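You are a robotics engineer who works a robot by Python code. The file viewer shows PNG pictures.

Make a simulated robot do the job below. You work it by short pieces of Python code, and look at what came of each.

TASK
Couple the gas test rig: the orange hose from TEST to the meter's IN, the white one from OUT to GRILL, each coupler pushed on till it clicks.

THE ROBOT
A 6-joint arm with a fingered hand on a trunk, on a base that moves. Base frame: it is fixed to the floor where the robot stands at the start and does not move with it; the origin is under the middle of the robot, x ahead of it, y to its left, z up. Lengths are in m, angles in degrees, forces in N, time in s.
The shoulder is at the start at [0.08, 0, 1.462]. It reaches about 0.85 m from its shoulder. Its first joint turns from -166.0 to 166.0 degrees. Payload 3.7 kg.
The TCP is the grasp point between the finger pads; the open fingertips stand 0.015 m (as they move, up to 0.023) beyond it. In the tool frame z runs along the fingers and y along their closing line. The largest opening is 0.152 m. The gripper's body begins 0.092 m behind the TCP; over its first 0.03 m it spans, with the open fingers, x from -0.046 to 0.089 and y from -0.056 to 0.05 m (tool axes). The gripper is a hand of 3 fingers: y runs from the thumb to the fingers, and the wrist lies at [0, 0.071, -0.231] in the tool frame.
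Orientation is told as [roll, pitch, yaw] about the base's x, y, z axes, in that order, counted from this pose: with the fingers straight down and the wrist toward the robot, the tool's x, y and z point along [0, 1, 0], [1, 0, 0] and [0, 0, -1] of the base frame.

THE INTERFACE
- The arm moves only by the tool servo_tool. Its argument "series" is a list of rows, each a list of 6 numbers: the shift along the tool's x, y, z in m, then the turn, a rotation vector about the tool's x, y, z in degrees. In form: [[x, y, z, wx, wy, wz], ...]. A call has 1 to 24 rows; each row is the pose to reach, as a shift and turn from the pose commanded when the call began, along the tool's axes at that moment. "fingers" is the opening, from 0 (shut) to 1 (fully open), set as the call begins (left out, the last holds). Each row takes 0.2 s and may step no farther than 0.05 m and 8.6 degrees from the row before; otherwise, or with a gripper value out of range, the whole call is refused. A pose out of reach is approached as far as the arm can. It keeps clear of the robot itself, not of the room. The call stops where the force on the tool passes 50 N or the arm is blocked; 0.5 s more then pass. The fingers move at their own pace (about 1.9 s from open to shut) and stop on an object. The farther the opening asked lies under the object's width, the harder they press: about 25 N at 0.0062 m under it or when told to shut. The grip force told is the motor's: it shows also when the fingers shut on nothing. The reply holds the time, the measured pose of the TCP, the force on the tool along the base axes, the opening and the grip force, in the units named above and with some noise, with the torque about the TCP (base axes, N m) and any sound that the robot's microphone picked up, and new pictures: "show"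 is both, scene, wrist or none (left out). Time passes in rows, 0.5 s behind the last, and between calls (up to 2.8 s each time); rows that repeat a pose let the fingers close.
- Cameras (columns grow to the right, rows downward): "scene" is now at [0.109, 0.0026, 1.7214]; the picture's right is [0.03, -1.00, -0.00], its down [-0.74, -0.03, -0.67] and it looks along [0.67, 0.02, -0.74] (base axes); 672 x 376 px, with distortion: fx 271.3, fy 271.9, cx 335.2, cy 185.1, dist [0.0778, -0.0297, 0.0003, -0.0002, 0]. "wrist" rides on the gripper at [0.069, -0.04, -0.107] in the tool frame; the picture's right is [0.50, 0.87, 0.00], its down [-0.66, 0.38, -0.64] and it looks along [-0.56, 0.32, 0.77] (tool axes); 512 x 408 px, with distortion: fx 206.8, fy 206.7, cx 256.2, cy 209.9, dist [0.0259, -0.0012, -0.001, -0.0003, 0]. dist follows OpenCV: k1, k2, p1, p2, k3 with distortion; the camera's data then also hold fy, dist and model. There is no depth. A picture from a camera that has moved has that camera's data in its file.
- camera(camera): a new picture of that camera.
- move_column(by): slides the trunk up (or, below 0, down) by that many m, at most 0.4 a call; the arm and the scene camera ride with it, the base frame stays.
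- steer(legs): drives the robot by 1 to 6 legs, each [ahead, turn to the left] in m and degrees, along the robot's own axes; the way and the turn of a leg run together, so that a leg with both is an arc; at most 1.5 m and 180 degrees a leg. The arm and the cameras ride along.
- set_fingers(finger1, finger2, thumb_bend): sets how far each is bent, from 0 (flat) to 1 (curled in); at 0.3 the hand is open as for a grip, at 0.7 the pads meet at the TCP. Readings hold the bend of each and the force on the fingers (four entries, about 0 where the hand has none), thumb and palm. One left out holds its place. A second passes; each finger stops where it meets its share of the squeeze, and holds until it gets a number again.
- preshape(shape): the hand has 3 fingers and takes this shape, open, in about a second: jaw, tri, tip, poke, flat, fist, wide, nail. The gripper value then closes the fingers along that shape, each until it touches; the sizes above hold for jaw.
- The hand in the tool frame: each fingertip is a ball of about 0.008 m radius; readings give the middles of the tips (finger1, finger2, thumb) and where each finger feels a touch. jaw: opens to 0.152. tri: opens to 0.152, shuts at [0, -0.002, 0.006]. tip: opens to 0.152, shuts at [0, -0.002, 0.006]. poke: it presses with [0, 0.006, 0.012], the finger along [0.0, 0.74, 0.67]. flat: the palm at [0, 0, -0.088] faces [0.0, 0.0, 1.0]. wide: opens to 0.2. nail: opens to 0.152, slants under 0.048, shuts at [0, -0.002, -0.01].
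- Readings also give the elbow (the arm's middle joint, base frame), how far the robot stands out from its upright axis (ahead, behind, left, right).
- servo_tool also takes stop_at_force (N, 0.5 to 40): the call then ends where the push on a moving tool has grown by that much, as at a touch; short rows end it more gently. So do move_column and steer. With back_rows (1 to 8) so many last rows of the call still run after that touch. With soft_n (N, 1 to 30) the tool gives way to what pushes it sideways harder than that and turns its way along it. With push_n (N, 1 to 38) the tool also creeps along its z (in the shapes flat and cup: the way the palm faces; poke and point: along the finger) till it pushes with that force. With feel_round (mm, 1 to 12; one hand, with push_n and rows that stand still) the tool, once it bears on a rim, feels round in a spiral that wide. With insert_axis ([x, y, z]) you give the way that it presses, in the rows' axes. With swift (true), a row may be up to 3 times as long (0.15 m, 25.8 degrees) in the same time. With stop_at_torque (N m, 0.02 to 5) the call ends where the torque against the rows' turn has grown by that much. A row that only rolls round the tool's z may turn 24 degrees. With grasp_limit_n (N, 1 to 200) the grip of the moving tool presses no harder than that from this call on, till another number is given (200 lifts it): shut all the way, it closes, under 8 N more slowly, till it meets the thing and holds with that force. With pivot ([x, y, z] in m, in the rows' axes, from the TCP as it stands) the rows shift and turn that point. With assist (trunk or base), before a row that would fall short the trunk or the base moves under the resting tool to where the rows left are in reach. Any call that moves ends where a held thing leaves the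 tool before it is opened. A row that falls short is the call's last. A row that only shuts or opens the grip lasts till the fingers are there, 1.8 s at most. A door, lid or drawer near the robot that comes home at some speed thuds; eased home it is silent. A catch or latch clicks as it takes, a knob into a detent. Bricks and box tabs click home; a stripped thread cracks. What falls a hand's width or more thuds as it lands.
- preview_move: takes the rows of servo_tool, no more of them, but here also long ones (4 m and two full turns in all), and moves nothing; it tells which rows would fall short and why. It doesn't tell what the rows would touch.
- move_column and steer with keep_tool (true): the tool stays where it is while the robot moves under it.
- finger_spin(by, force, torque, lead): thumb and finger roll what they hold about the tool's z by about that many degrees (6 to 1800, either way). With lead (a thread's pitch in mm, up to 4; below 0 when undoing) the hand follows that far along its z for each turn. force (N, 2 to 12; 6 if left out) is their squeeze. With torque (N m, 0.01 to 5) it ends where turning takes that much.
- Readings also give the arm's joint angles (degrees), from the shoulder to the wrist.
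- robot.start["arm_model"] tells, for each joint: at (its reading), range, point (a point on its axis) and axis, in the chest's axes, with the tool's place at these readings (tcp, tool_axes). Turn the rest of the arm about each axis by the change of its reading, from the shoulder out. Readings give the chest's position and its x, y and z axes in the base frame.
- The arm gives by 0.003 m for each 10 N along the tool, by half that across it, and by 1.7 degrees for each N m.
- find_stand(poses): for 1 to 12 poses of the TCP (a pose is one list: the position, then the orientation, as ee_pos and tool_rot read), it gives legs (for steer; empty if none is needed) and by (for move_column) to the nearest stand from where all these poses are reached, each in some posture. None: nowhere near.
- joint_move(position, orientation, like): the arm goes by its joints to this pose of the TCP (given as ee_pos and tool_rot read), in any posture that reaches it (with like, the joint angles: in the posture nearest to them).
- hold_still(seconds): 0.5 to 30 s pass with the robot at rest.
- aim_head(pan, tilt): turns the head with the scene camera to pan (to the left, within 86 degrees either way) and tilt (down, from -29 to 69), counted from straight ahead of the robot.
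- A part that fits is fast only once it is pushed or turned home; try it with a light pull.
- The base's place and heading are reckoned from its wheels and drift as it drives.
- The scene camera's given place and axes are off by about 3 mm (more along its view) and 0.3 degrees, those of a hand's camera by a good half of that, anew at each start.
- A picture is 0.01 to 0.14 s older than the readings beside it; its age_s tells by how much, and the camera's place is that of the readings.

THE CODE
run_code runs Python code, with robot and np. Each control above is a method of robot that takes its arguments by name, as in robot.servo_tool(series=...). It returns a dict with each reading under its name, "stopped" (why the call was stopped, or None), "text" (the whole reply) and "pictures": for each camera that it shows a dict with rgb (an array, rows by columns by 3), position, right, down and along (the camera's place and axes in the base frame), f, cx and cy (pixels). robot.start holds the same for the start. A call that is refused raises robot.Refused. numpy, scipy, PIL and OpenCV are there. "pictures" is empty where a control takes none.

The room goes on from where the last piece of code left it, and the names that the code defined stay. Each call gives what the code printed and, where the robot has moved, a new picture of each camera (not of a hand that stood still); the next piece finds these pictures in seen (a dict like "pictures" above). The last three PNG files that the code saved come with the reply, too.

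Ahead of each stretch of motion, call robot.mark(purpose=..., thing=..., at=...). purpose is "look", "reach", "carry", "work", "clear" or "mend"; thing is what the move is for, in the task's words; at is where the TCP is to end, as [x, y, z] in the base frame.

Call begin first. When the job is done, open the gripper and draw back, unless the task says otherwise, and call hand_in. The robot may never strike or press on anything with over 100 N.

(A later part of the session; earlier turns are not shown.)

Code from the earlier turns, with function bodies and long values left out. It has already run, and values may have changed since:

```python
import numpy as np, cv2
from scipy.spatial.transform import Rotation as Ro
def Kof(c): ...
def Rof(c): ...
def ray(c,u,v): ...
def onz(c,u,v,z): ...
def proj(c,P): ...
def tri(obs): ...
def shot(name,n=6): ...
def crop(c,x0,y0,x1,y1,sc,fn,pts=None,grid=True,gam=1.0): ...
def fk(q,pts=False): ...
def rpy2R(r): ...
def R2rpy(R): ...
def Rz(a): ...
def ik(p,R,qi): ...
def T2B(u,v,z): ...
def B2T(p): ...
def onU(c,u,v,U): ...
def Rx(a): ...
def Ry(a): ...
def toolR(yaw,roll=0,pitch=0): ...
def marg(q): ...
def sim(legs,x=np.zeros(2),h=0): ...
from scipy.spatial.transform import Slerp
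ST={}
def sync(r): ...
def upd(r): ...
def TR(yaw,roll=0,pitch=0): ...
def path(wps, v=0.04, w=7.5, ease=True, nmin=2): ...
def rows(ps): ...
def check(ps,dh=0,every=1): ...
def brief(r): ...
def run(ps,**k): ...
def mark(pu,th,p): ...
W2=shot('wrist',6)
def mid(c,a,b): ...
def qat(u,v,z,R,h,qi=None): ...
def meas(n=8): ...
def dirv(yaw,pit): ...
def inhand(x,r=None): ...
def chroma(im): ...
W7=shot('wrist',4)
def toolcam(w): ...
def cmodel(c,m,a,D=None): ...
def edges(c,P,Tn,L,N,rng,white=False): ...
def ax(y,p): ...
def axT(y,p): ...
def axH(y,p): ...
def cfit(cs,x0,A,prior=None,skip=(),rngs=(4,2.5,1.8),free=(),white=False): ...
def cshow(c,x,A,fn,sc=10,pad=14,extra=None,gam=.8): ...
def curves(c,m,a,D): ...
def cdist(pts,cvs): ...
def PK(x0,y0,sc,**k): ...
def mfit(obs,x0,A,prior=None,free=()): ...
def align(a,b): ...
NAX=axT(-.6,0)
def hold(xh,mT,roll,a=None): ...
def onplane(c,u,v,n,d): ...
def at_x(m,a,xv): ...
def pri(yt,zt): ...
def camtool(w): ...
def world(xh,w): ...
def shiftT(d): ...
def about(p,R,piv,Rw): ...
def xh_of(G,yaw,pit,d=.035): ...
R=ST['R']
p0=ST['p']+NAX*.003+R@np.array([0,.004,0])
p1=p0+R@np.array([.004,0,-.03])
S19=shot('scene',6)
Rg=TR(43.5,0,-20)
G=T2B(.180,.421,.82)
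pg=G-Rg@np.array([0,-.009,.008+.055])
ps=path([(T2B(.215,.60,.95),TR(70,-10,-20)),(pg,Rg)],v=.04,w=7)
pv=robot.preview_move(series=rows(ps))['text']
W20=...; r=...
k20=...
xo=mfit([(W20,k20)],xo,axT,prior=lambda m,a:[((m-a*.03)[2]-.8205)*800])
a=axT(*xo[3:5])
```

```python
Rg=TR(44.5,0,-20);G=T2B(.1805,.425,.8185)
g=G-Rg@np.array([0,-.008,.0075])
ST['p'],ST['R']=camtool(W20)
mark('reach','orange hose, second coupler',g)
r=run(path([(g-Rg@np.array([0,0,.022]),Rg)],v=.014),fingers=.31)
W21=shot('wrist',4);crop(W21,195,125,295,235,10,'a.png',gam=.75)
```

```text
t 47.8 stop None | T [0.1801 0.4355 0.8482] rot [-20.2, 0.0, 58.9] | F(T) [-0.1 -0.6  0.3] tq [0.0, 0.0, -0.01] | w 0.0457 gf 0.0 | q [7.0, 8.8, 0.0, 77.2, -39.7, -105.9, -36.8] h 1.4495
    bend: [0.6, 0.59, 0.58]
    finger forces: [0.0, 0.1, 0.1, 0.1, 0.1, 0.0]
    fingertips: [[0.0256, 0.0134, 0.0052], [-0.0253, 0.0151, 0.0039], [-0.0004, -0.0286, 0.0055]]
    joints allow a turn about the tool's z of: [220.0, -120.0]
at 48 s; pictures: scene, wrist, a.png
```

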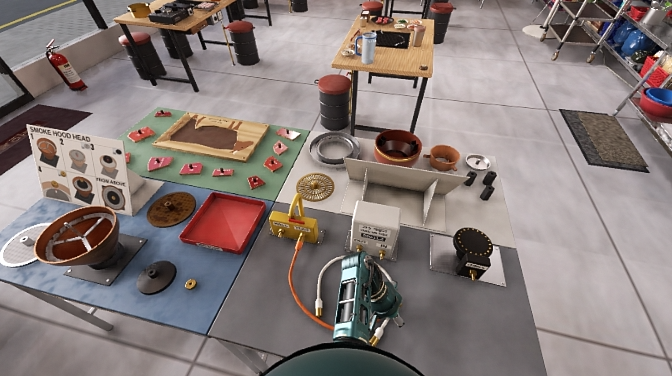

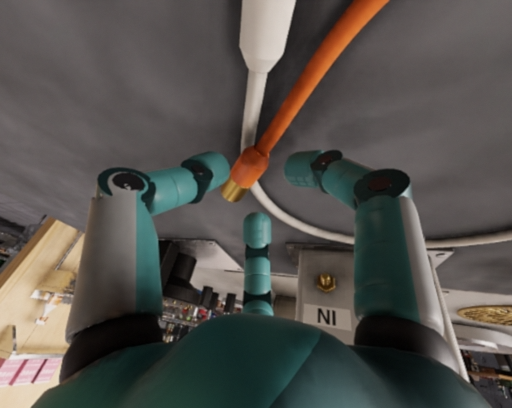

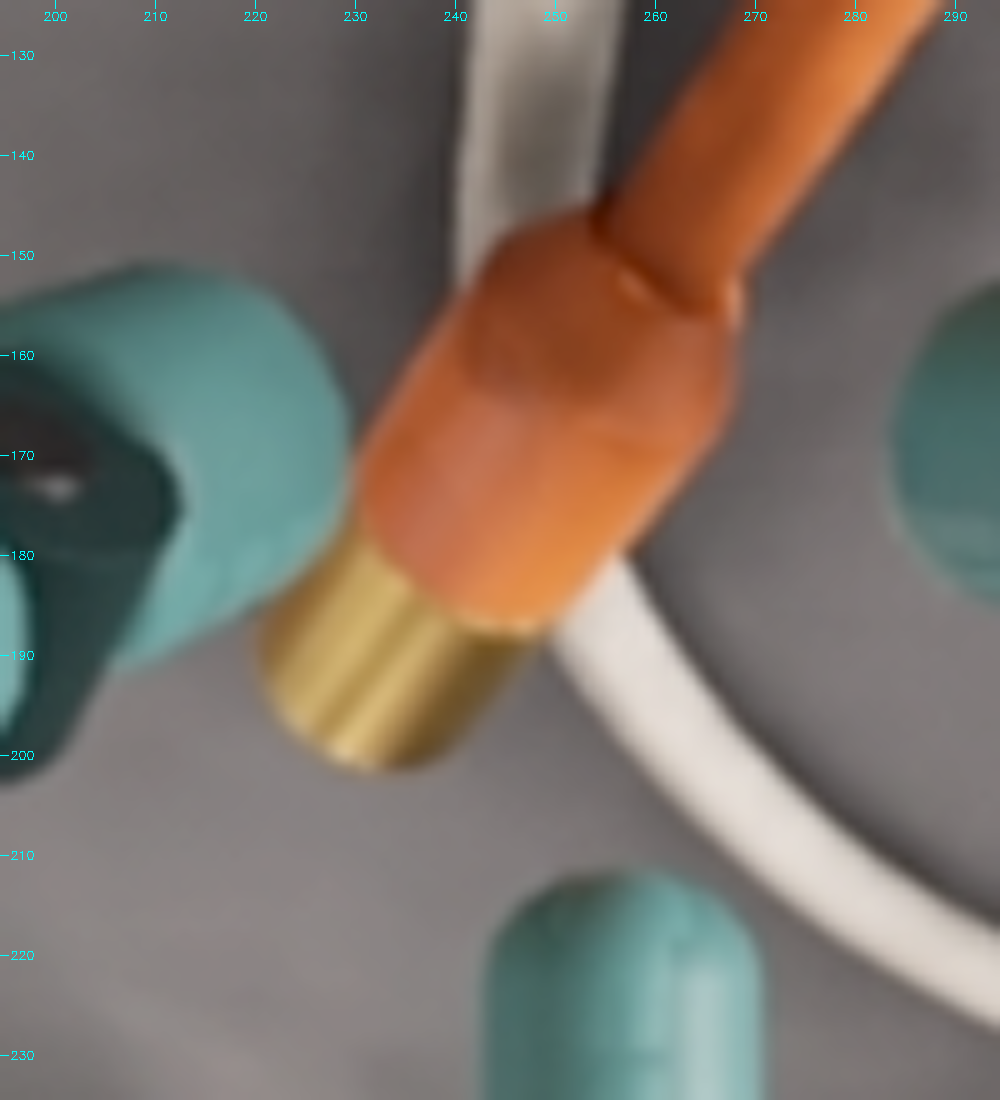

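```python
k21=PK(195,125,10,m=[(257,650),(272,705),(310,745),(365,772),(425,768)],j=[(357,490),(372,545),(420,595),(475,627),(535,630)],c=[(470,360),(520,410),(600,440),(680,448),(725,425)],r=[(600,205),(612,245),(660,295),(715,315)],b=[(455,310),(410,380),(370,445),(700,460),(650,520),(580,600)],s=[(525,660),(490,705),(460,745)])
xo=mfit([(W21,k21)],xo,axT);xo=mfit([(W20,k20),(W21,k21)],xo,axT)
a=axT(*xo[3:5]);Gn=xo[:3]-a*.035;print('grip pt',B2T(Gn))
pt,Rt=camtool(W21);print('in tool',Rt.T@(Gn-pt),Rt.T@a,B2T(pt))
```

```text
mouth [0.2085 0.3976 0.8177] yaw -46.0 pitch 6.7 [] rms 0.62
mouth [0.2079 0.3981 0.8181] yaw -46.1 pitch 6.7 [] rms 0.52
grip pt [0.1838 0.4232 0.814 ]
in tool [-0.0001 -0.0066  0.0359] [-0.9729  0.0001  0.2313] [0.1799 0.4366 0.8477]
at 48 s; pictures: none, as the robot has not moved
```

```python
g=ST['p']+ST['R']@np.array([0,.0008,.025])
mark('reach','orange hose, second coupler',g)
r=run(path([(g,ST['R'])],v=.007),stop_at_force=4)
if not r['stopped']:
    r=robot.set_fingers(finger1=.68,finger2=.68,thumb_bend=.7);upd(r);brief(r)
W22=shot('wrist',4);crop(W22,195,135,295,245,10,'a.png',gam=.75)
```

```text
t 49.3 stop None | T [0.1856 0.4311 0.8236] rot [-20.2, -0.1, 58.9] | F(T) [0.3 0.  1.1] tq [0.02, 0.02, -0.01] | w 0.0476 gf 0.0 | q [8.0, 11.1, 0.0, 68.9, -39.0, -100.5, -33.6] h 1.4495
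    bend: [0.58, 0.58, 0.58]
    finger forces: [0.7, 0.0, 0.1, 0.0, 0.0, 0.0]
    fingertips: [[0.0276, 0.0158, 0.0053], [-0.0268, 0.0168, 0.0062], [0.0, -0.0321, 0.0061]]
    touch: [[0.0289, 0.0114, 0.0148], -, -]
    joints allow a turn about the tool's z of: [210.0, -120.0]
t 50.6 stop None | T [0.1856 0.4306 0.8237] rot [-20.3, 0.0, 58.9] | F(T) [-0.6  0.2  2.5] tq [0.08, 0.04, 0.04] | w 0.019 gf 19.9 | q [8.0, 11.0, 0.0, 69.0, -39.1, -100.5, -33.6] h 1.4495
    mean force: [0.05, -0.29, 1.66]
    bend: [0.61, 0.59, 0.7]
    finger forces: [3.2, 14.7, 0.1, 0.0, 22.2, 0.0]
    fingertips: [[0.0206, 0.0118, 0.0073], [-0.0216, 0.0133, 0.0113], [-0.0002, -0.0138, 0.0088]]
    touch: [[0.0199, 0.0082, 0.0128], [-0.0209, 0.0078, 0.0113], [-0.0013, -0.0089, 0.0091]]
at 51 s; pictures: scene, wrist, a.png
```

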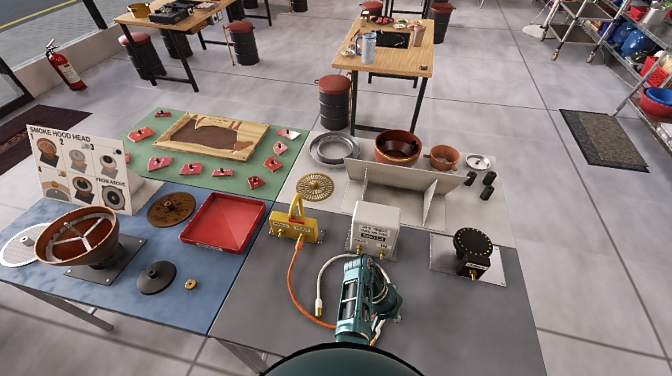

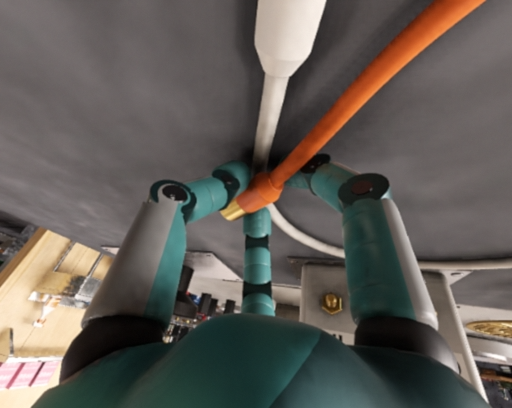

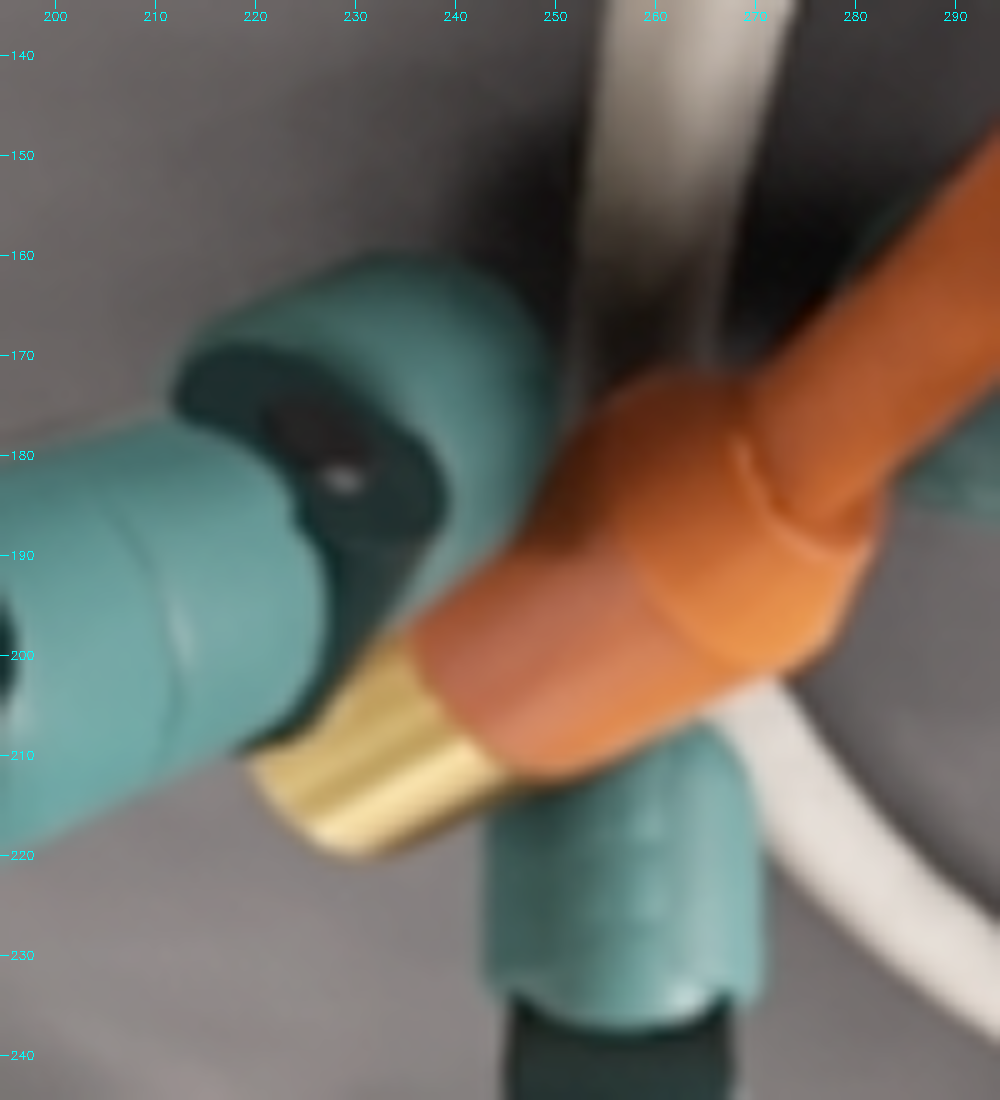

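```python
g=ST['p']+[0,0,.003]+ST['R']@np.array([0,.004,0])
mark('mend','orange hose, second coupler',g)
r=run([(ST['p']+(g-ST['p'])*.3,ST['R']),(g,ST['R']),(g,ST['R'])],fingers=.46)
W23=shot('wrist',4);crop(W23,195,135,295,245,10,'a.png',gam=.75)
```

```text
t 51.7 stop None | T [0.1877 0.433  0.8263] rot [-20.2, -0.1, 58.9] | F(T) [ 0.8 -1.9  1.7] tq [0.06, 0.01, 0.02] | w 0.0704 gf 0.0 | q [7.6, 11.4, 0.0, 68.9, -38.9, -101.1, -33.5] h 1.4495
    bend: [0.53, 0.52, 0.51]
    finger forces: [2.1, 0.0, 0.0, 0.1, 0.0, 0.0]
    fingertips: [[0.0363, 0.0206, 0.0051], [-0.0372, 0.022, 0.0068], [-0.0001, -0.0448, 0.0062]]
    touch: [[0.0381, 0.0159, 0.0155], -, -]
    joints allow a turn about the tool's z of: [210.0, -120.0]
at 52 s; pictures: scene, wrist, a.png
```

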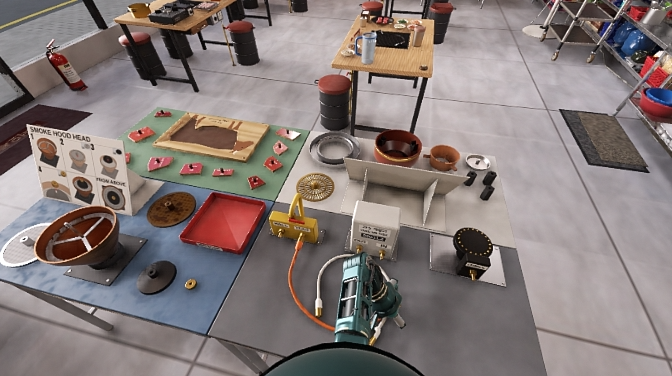

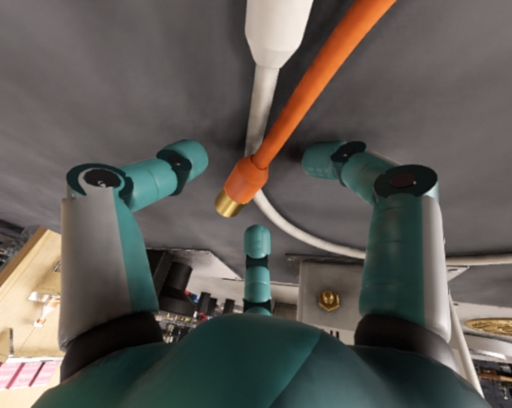

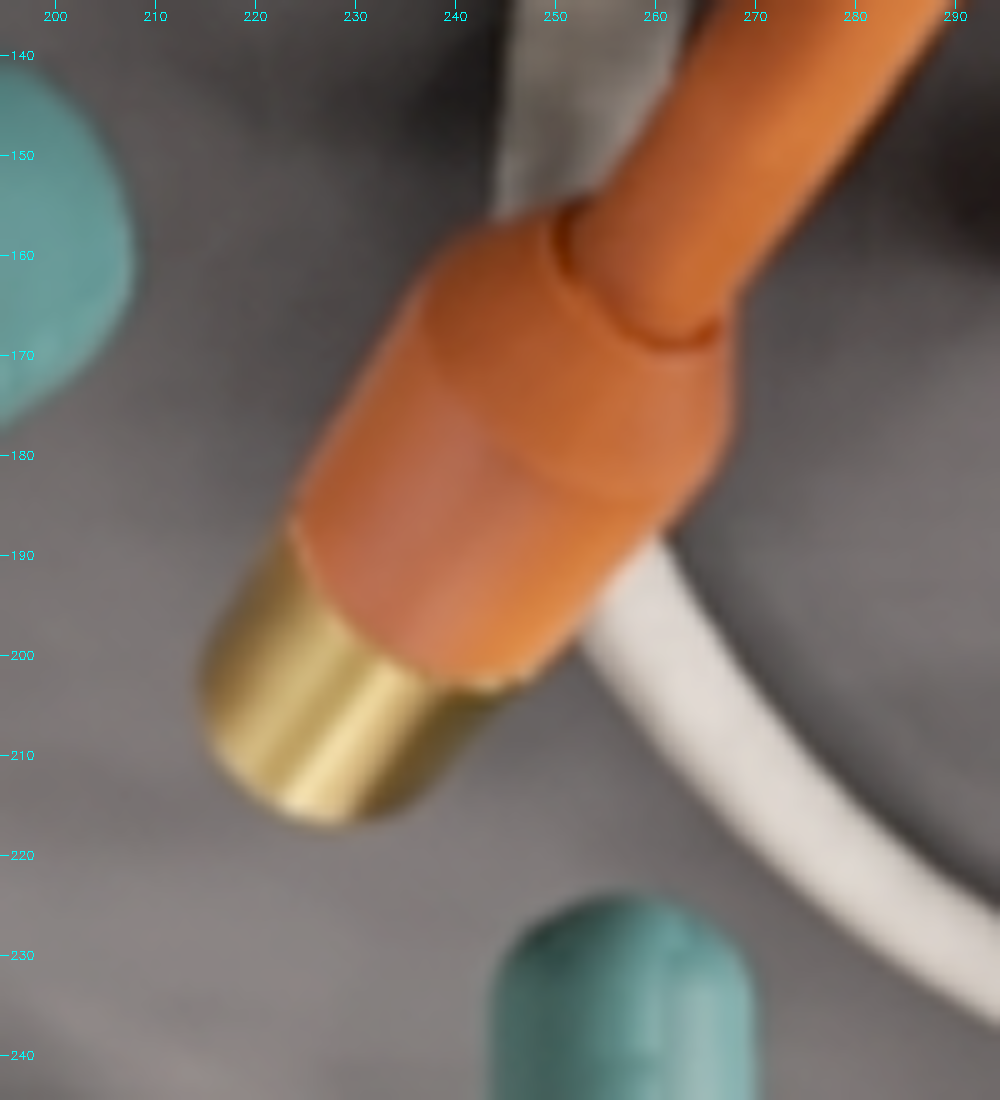

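```python
k23=PK(195,135,10,m=[(197,690),(210,750),(255,803),(320,826),(385,818)],j=[(295,520),(320,590),(380,655),(450,685),(520,683)],c=[(425,320),(465,410),(540,475),(620,500),(690,485)],r=[(570,215),(568,265),(620,325),(675,347),(715,330)],b=[(415,285),(355,385),(305,470),(700,495),(620,580),(545,660)],s=[(270,545),(235,600),(205,655),(500,715),(460,760),(425,798)])
x23=mfit([(toolcam(W23),k23)],np.r_[-.034,-.008,.018,0,-13],axH);print(world(x23,W23))
a=axH(*x23[3:5]);print([at_x(x23[:3],a,xv).round(4) for xv in(.012,0,-.012)])
```

```text
mouth [-0.0298 -0.0096  0.0184] yaw 1.5 pitch -15.9 [] rms 0.27
(array([0.2053, 0.4026, 0.8189]), array([-44.6244,   4.2638]))
[array([ 0.012 , -0.0107,  0.0065]), array([ 0.    , -0.0104,  0.0099]), array([-0.012 , -0.01  ,  0.0133])]
at 52 s; pictures: none, as the robot has not moved
```

```python
g=ST['p']+ST['R']@np.array([.0042,.0008,.0028])
mark('reach','orange hose, second coupler',g)
r=robot.set_fingers(finger1=.69,finger2=.69);upd(r);brief(r)
r=run([(g,ST['R'])])
W24=shot('wrist',4);crop(W24,195,135,295,245,10,'a.png',gam=.75)
```

```text
t 53.0 stop None | T [0.1874 0.4333 0.8264] rot [-20.2, -0.1, 58.9] | F(T) [-0.2 -0.8  0.9] tq [0.04, 0.03, 0.0] | w 0.0484 gf 0.3 | q [7.6, 11.4, 0.0, 69.0, -38.9, -101.2, -33.6] h 1.4495
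    mean force: [-0.11, 0.22, 1.16]
    bend: [0.58, 0.68, 0.51]
    finger forces: [0.5, 0.2, 0.1, 0.0, 0.0, 0.0]
    fingertips: [[0.0257, 0.0138, 0.0088], [-0.0105, 0.0058, 0.0068], [-0.0001, -0.0448, 0.0062]]
    touch: [[0.0271, 0.0102, 0.0189], -, -]
t 53.7 stop None | T [0.1854 0.4347 0.824 ] rot [-20.3, -0.1, 58.9] | F(T) [0.6 1.  3.8] tq [0.07, 0.01, -0.02] | w 0.0424 gf 1.9 | q [7.1, 11.3, 0.0, 68.4, -38.7, -100.9, -32.7] h 1.4497
    bend: [0.62, 0.68, 0.51]
    finger forces: [3.4, 0.1, 0.0, 0.0, 0.0, 0.0]
    fingertips: [[0.0178, 0.0107, 0.0093], [-0.0087, 0.005, 0.0074], [-0.0001, -0.0448, 0.0062]]
    touch: [[0.0206, 0.0061, 0.0173], -, -]
    joints allow a turn about the tool's z of: [210.0, -120.0]
at 54 s; pictures: scene, wrist, a.png
```

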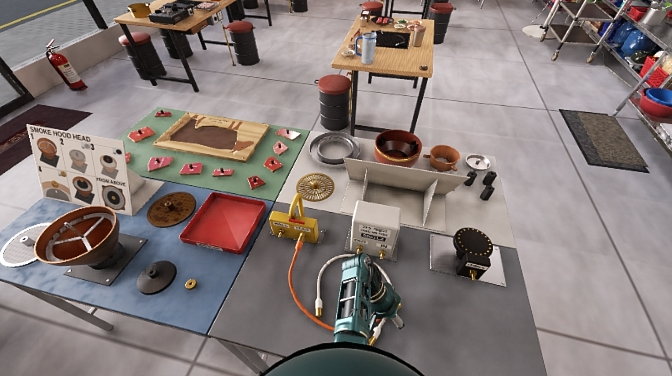

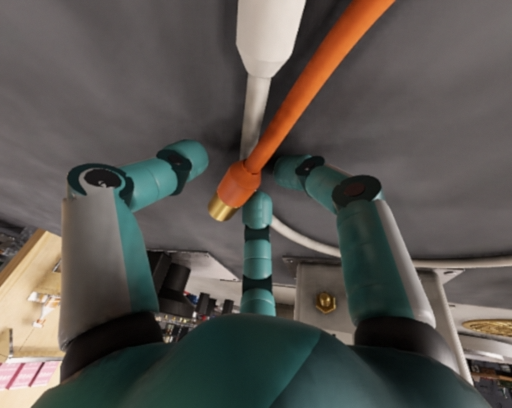

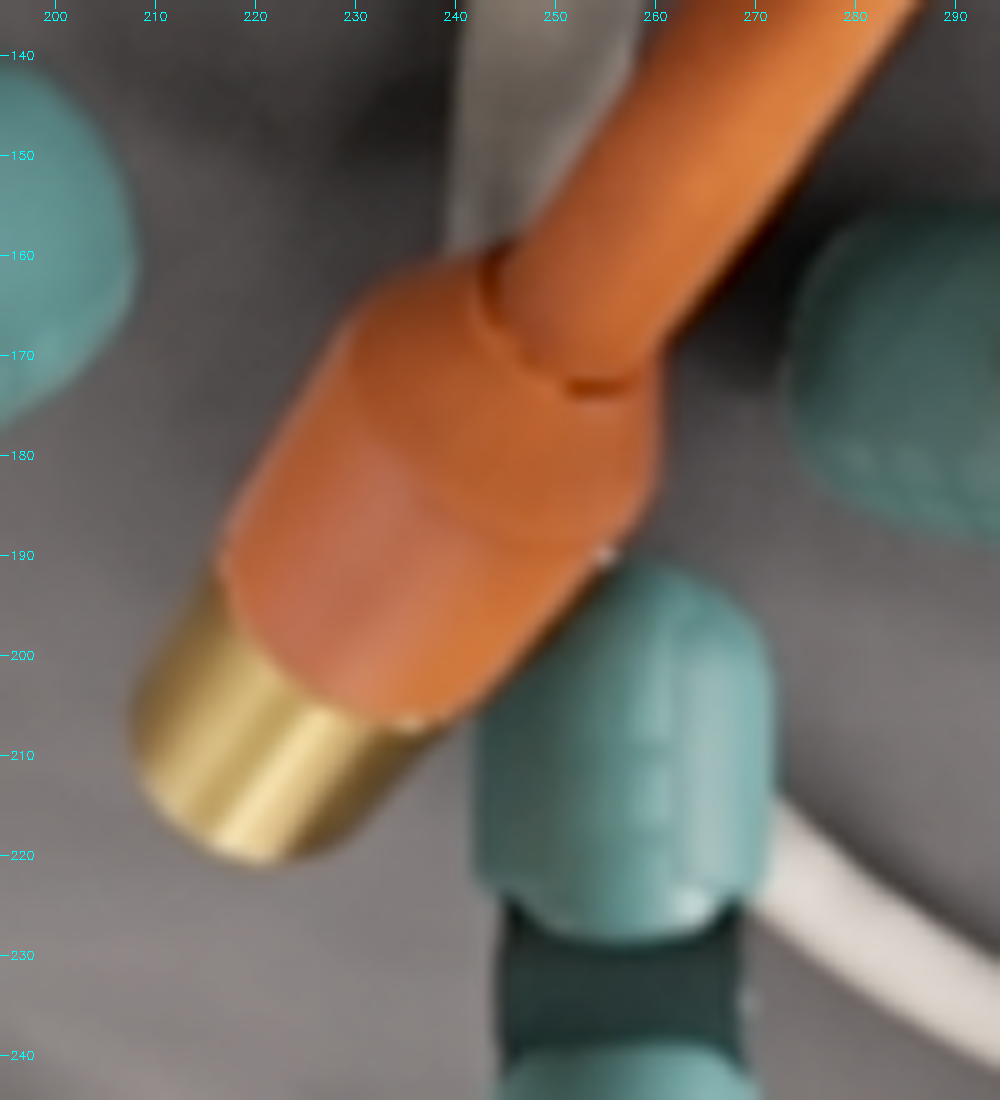

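```python
g=ST['p']+[0,0,.003]
mark('mend','orange hose, second coupler',g)
r=run([(g,ST['R'])]*2)
W25=shot('wrist',4);crop(W25,195,135,295,245,10,'a.png',gam=.75)
```

```text
t 54.6 stop None | T [0.1853 0.4358 0.825 ] rot [-20.2, 0.0, 58.9] | F(T) [-0.   0.6  0. ] tq [0.04, 0.0, 0.02] | w 0.0406 gf 0.2 | q [7.2, 11.1, 0.0, 69.0, -38.8, -101.2, -33.0] h 1.4496
    bend: [0.63, 0.69, 0.51]
    finger forces: [0.1, 0.2, 0.0, 0.0, 0.1, 0.1]
    fingertips: [[0.0158, 0.009, 0.0099], [-0.0087, 0.005, 0.0074], [-0.0001, -0.0448, 0.0062]]
    joints allow a turn about the tool's z of: [210.0, -120.0]
at 55 s; pictures: scene, wrist, a.png
```

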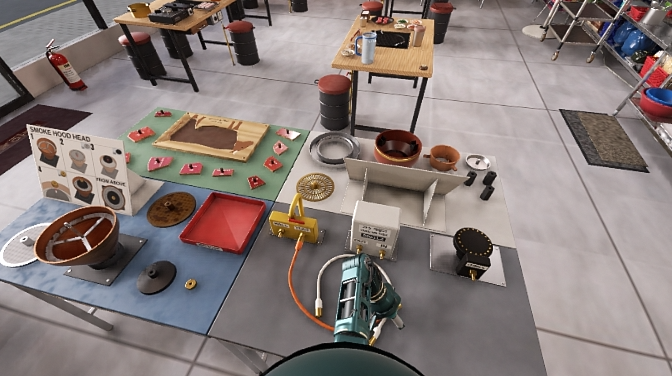

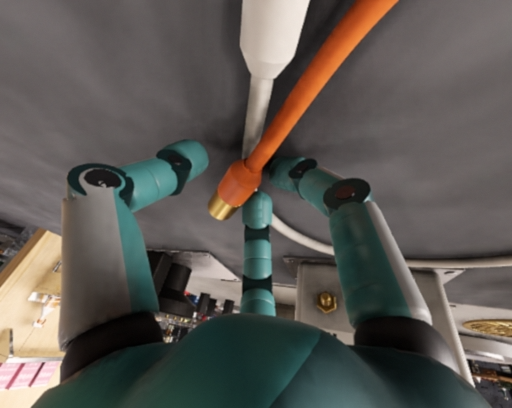

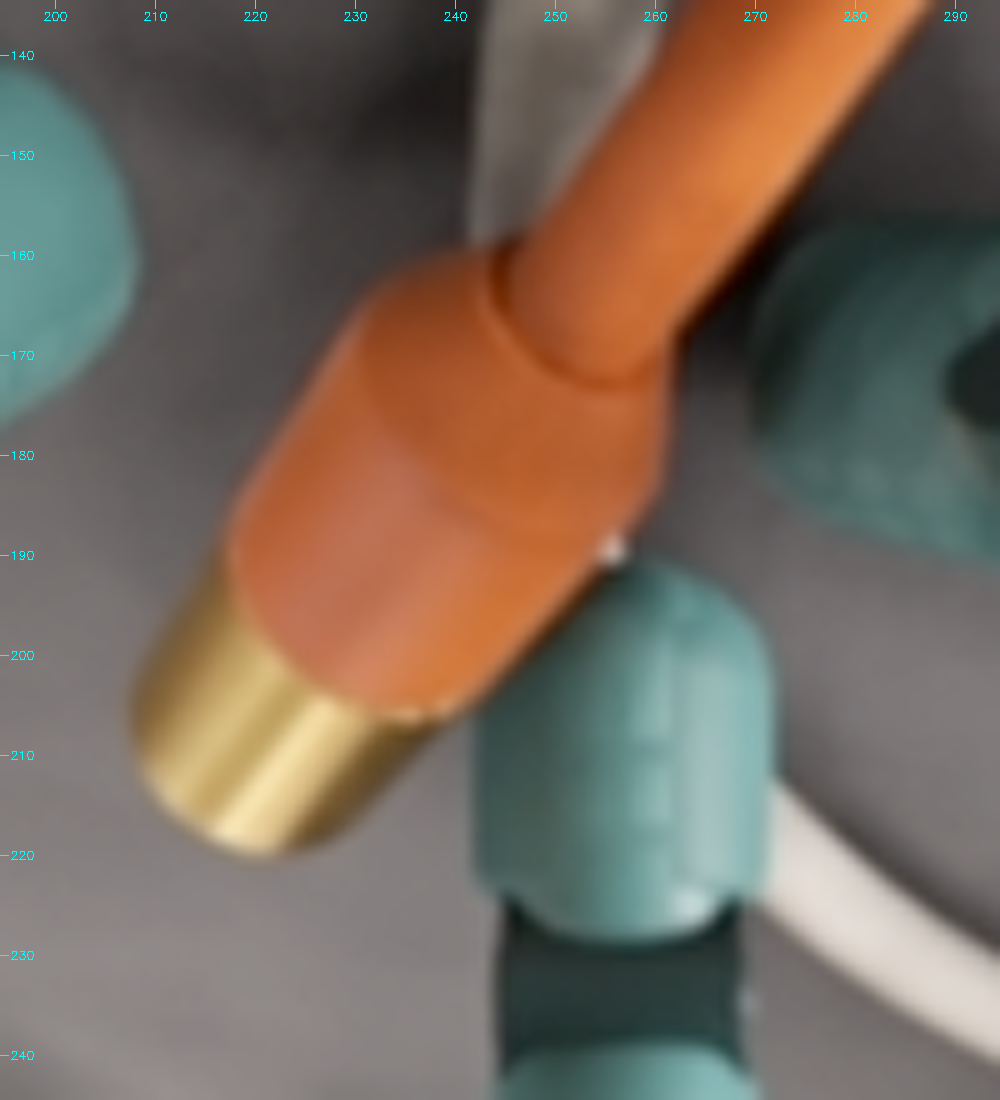

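```python
mark('reach','orange hose, second coupler',ST['p'])
r=robot.set_fingers(finger1=.69);upd(r);brief(r)
if r['bend'][0]>.66:
    r=robot.set_fingers(thumb_bend=.72);upd(r);brief(r)
W26=shot('wrist',4);crop(W26,195,135,295,245,10,'a.png',gam=.75)
```

```text
t 55.5 stop None | T [0.1853 0.4359 0.8252] rot [-20.2, 0.0, 58.9] | F(T) [-1.1  1.1  0. ] tq [-0.01, 0.01, 0.01] | w 0.0347 gf 0.0 | q [7.1, 11.0, 0.0, 69.1, -38.8, -101.2, -33.0] h 1.4497
    mean force: [-0.02, -0.09, 0.06]
    bend: [0.69, 0.69, 0.51]
    finger forces: [0.0, 0.0, 0.1, 0.0, 0.0, 0.0]
    fingertips: [[0.0086, 0.0052, 0.0055], [-0.0087, 0.005, 0.0074], [-0.0001, -0.0448, 0.0062]]
t 56.8 stop None | T [0.1853 0.436  0.8251] rot [-20.2, 0.0, 58.9] | F(T) [-0.3  0.3 -0.3] tq [0.01, 0.0, 0.03] | w 0.0171 gf 14.9 | q [7.1, 11.0, 0.0, 69.0, -38.8, -101.2, -33.0] h 1.4497
    mean force: [0.05, -0.01, -0.22]
    bend: [0.68, 0.68, 0.66]
    finger forces: [6.0, 8.6, 0.0, 0.1, 14.7, 0.0]
    fingertips: [[0.0104, 0.0063, 0.0073], [-0.0104, 0.0056, 0.0071], [0.0003, -0.0235, 0.0105]]
    touch: [[0.0094, 0.0005, 0.0067], [-0.0108, -0.0005, 0.0048], [-0.0007, -0.02, 0.008]]
at 57 s; pictures: scene, wrist, a.png
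```

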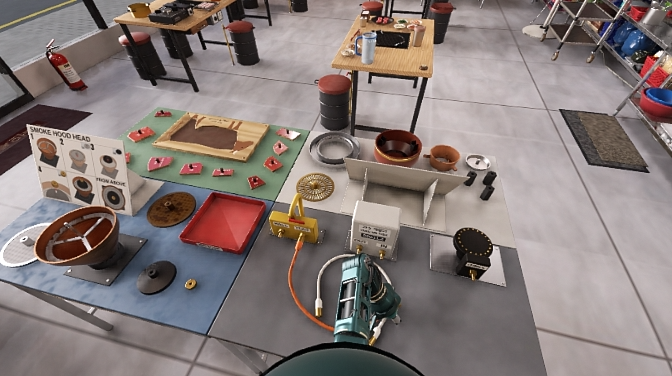

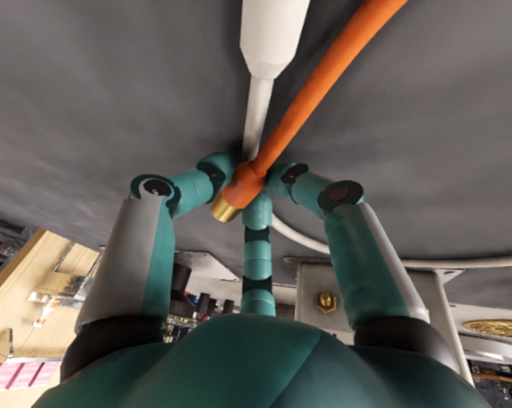

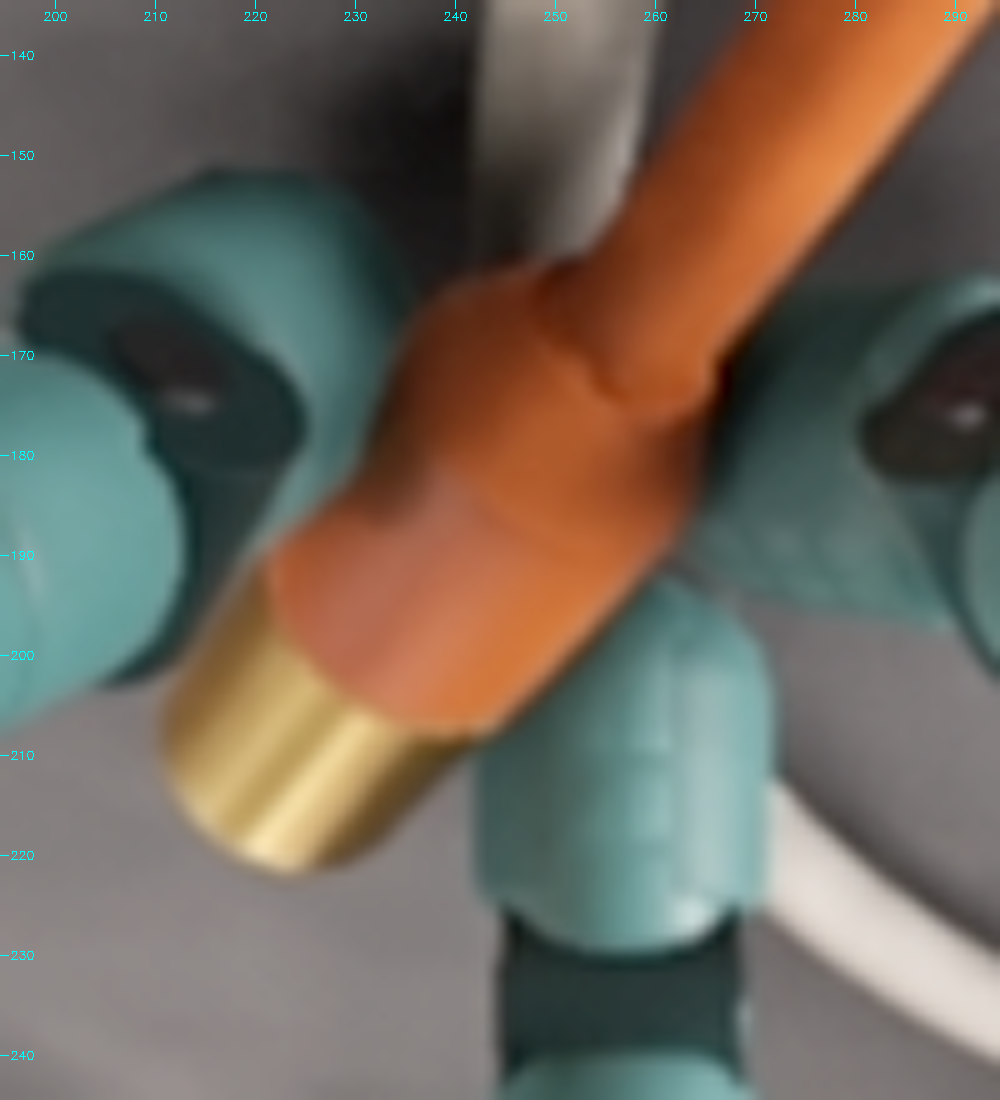

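```python
r=robot.set_fingers(finger1=.69,finger2=.69,thumb_bend=.8);upd(r);brief(r)
W27=shot('wrist',4);crop(W27,195,135,295,245,10,'a.png',gam=.75);crop(W27,300,270,360,330,12,'b.png',gam=.75)
```

```text
t 57.7 stop None | T [0.1854 0.4359 0.8251] rot [-20.3, 0.0, 58.9] | F(T) [-0.6 -0.5  0.1] tq [0.04, 0.01, 0.01] | w 0.0155 gf 20.4 | q [7.1, 11.0, 0.0, 69.1, -38.8, -101.2, -33.0] h 1.4497
    mean force: [0.23, 0.08, 0.12]
    bend: [0.66, 0.66, 0.66]
    finger forces: [7.2, 13.6, 0.0, 0.1, 19.9, 0.0]
    fingertips: [[0.0126, 0.0068, 0.0081], [-0.0133, 0.0069, 0.0082], [0.0002, -0.0208, 0.0084]]
    touch: [[0.0084, 0.003, 0.0047], [-0.0122, 0.0023, 0.0075], [-0.0008, -0.0161, 0.008]]
at 58 s; pictures: scene, wrist, a.png, b.png
```

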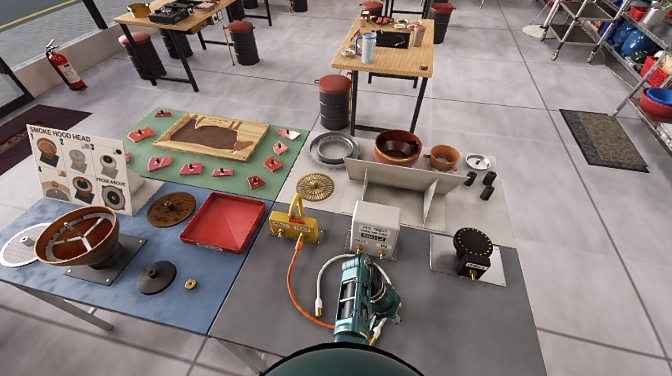

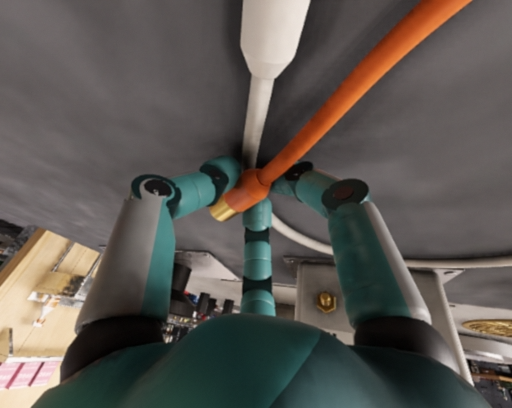

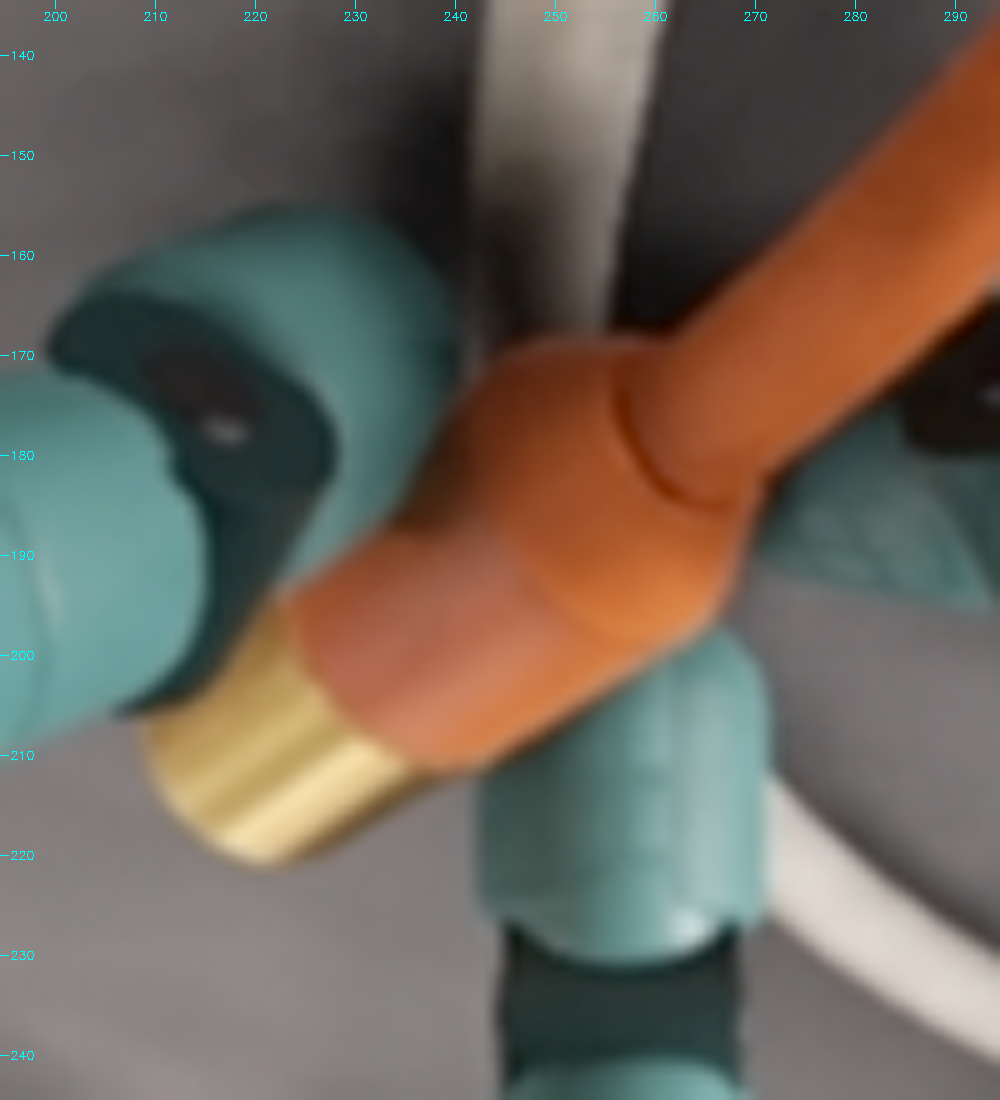

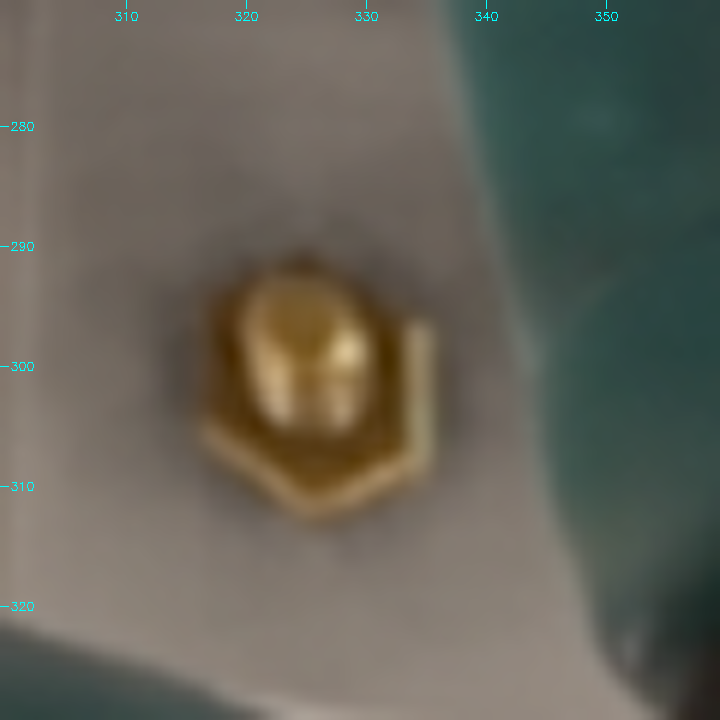

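```python
k27=PK(195,135,10,m=[(143,735),(160,795),(205,845),(260,868),(310,858)],j=[(285,605),(305,665),(355,725),(415,765),(470,768)],c=[(490,520),(540,590),(600,635),(660,640),(715,615)],r=[(620,390),(635,440),(675,490),(725,503)],b=[(680,645),(590,705),(505,755)],s=[(420,795),(370,825),(330,850)])
x27=mfit([(toolcam(W27),k27)],np.r_[-.033,-.012,.016,-10,-20],axH);print(world(x27,W27))
a=axH(*x27[3:5]);print([at_x(x27[:3],a,xv).round(4) for xv in(.012,0,-.012)])
x27=mfit([(toolcam(W27),k27)],x27,axH,prior=pri(-.0062,.0065));print(world(x27,W27))
for n,o in dict(ball=[(W2,292.8,285.3),(W7,268.6,73.7),(W27,324.6,297.5),(W20,317.7,253)]).items():
    p,e=tri(o);print(n,B2T(p),e)
for w,(u,v) in[(W27,(324.4,296)),(W20,(317.5,251.3))]: print([B2T(onplane(w,u,v,NAX,NAX@T2B(U,.47,.85))).round(4) for U in(.316,.319)])
print('hex',B2T(onplane(W27,325.3,301,NAX,NAX@T2B(.34,.47,.85))))
```

```text
mouth [-0.0335 -0.0132  0.0167] yaw -9.8 pitch -18.8 [] rms 0.28
(array([0.2016, 0.3994, 0.8211]), array([-55.2834,   1.2518]))
[array([ 0.012 , -0.0053,  0.001 ]), array([ 0.    , -0.0074,  0.0052]), array([-0.012 , -0.0094,  0.0093])]
mouth [-0.0352 -0.0128  0.0183] yaw -10.4 pitch -17.9 [] rms 0.31
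(array([0.2033, 0.3981, 0.8202]), array([-55.9542,   2.1152]))
ball [0.3216 0.472  0.8522] [0.0005 0.0013 0.0008 0.0017]
[array([0.316 , 0.4713, 0.8522]), array([0.319 , 0.4711, 0.8516])]
[array([0.316 , 0.4738, 0.8522]), array([0.319 , 0.4736, 0.851 ])]
hex [0.34   0.4712 0.8521]
at 58 s; pictures: none, as the robot has not moved
```

```python
import time
x27=np.r_[-.0343,-.013,.0175,-10,-18.4]
ST['p'],ST['R']=camtool(W27)
for u in(.29,.365):
    p,R=hold(x27,(u,.4717,.852),0);print(R2rpy(R),qat(*B2T(p),R,1.4497,ST['r']['joint angles']))
p,R=hold(x27,(.292,.4717,.853),0)
Rm=Slerp([0,1],Ro.from_matrix([ST['R'],R]))(.12).as_matrix()
ps=path([(ST['p']+shiftT([.006,.003,.032]),Rm),(p,R)],v=.018,w=6);check(ps,every=3)
pv=robot.preview_move(series=rows(ps))['text'];print(pv)
if pv.startswith('every row'):
    mark('carry','orange hose coupler to IN',p)
    r=run(ps)
    W28=shot('wrist',4);S28=shot('scene',4);crop(W28,185,140,295,255,9,'a.png',gam=.75);crop(S28,240,200,450,376,6,'b.png',gam=.8)
```

```text
[-18.3908   1.6372 113.7878] (array([  6.7792,   7.2758,   0.    ,  81.2875, -42.5166, -71.913 , -80.36  ]), np.float64(8.294046980456149e-09))
[-18.3908   1.6372 113.7878] (array([  7.5741,  21.8393,   0.    ,  59.9747, -44.1264, -66.4559, -76.0249]), np.float64(3.381601073789765e-13))
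0 [0.187 0.436 0.836] [   7.   10.    0.   73.  -40. -102.  -36.] 
3 [0.199 0.443 0.858] [  6.   7.   0.  82. -44. -98. -51.] 
6 [0.219 0.456 0.858] [  6.   6.   0.  83. -45. -86. -64.] 
9 [0.247 0.475 0.858] [  7.   7.   0.  82. -43. -74. -78.] 
10 [0.252 0.479 0.858] [  7.   7.   0.  82. -42. -72. -80.] 
every row is in reach
fingertips at the last pose, as now bent (base frame): [[0.768, 0.283, 0.848], [0.79, 0.293, 0.856], [0.79, 0.263, 0.851]]
t 60.5 stop None | T [0.253  0.4796 0.8582] rot [-18.0, 1.3, 114.2] | F(T) [-0.2 -0.1 -1. ] tq [0.01, -0.04, -0.02] | w 0.0157 gf 20.1 | q [6.8, 7.8, 0.0, 81.2, -41.9, -72.2, -81.3] h 1.4497
    bend: [0.66, 0.66, 0.66]
    finger forces: [8.1, 12.1, 0.0, 0.0, 19.7, 0.1]
    fingertips: [[0.0123, 0.0069, 0.0083], [-0.0133, 0.0069, 0.0082], [0.0002, -0.0208, 0.0084]]
    touch: [[0.0097, 0.0035, 0.0063], [-0.0121, 0.0024, 0.0076], [-0.0016, -0.0154, 0.0078]]
    joints allow a turn about the tool's z of: [280.0, -70.0]
at 60 s; pictures: scene, wrist, a.png, b.png
```

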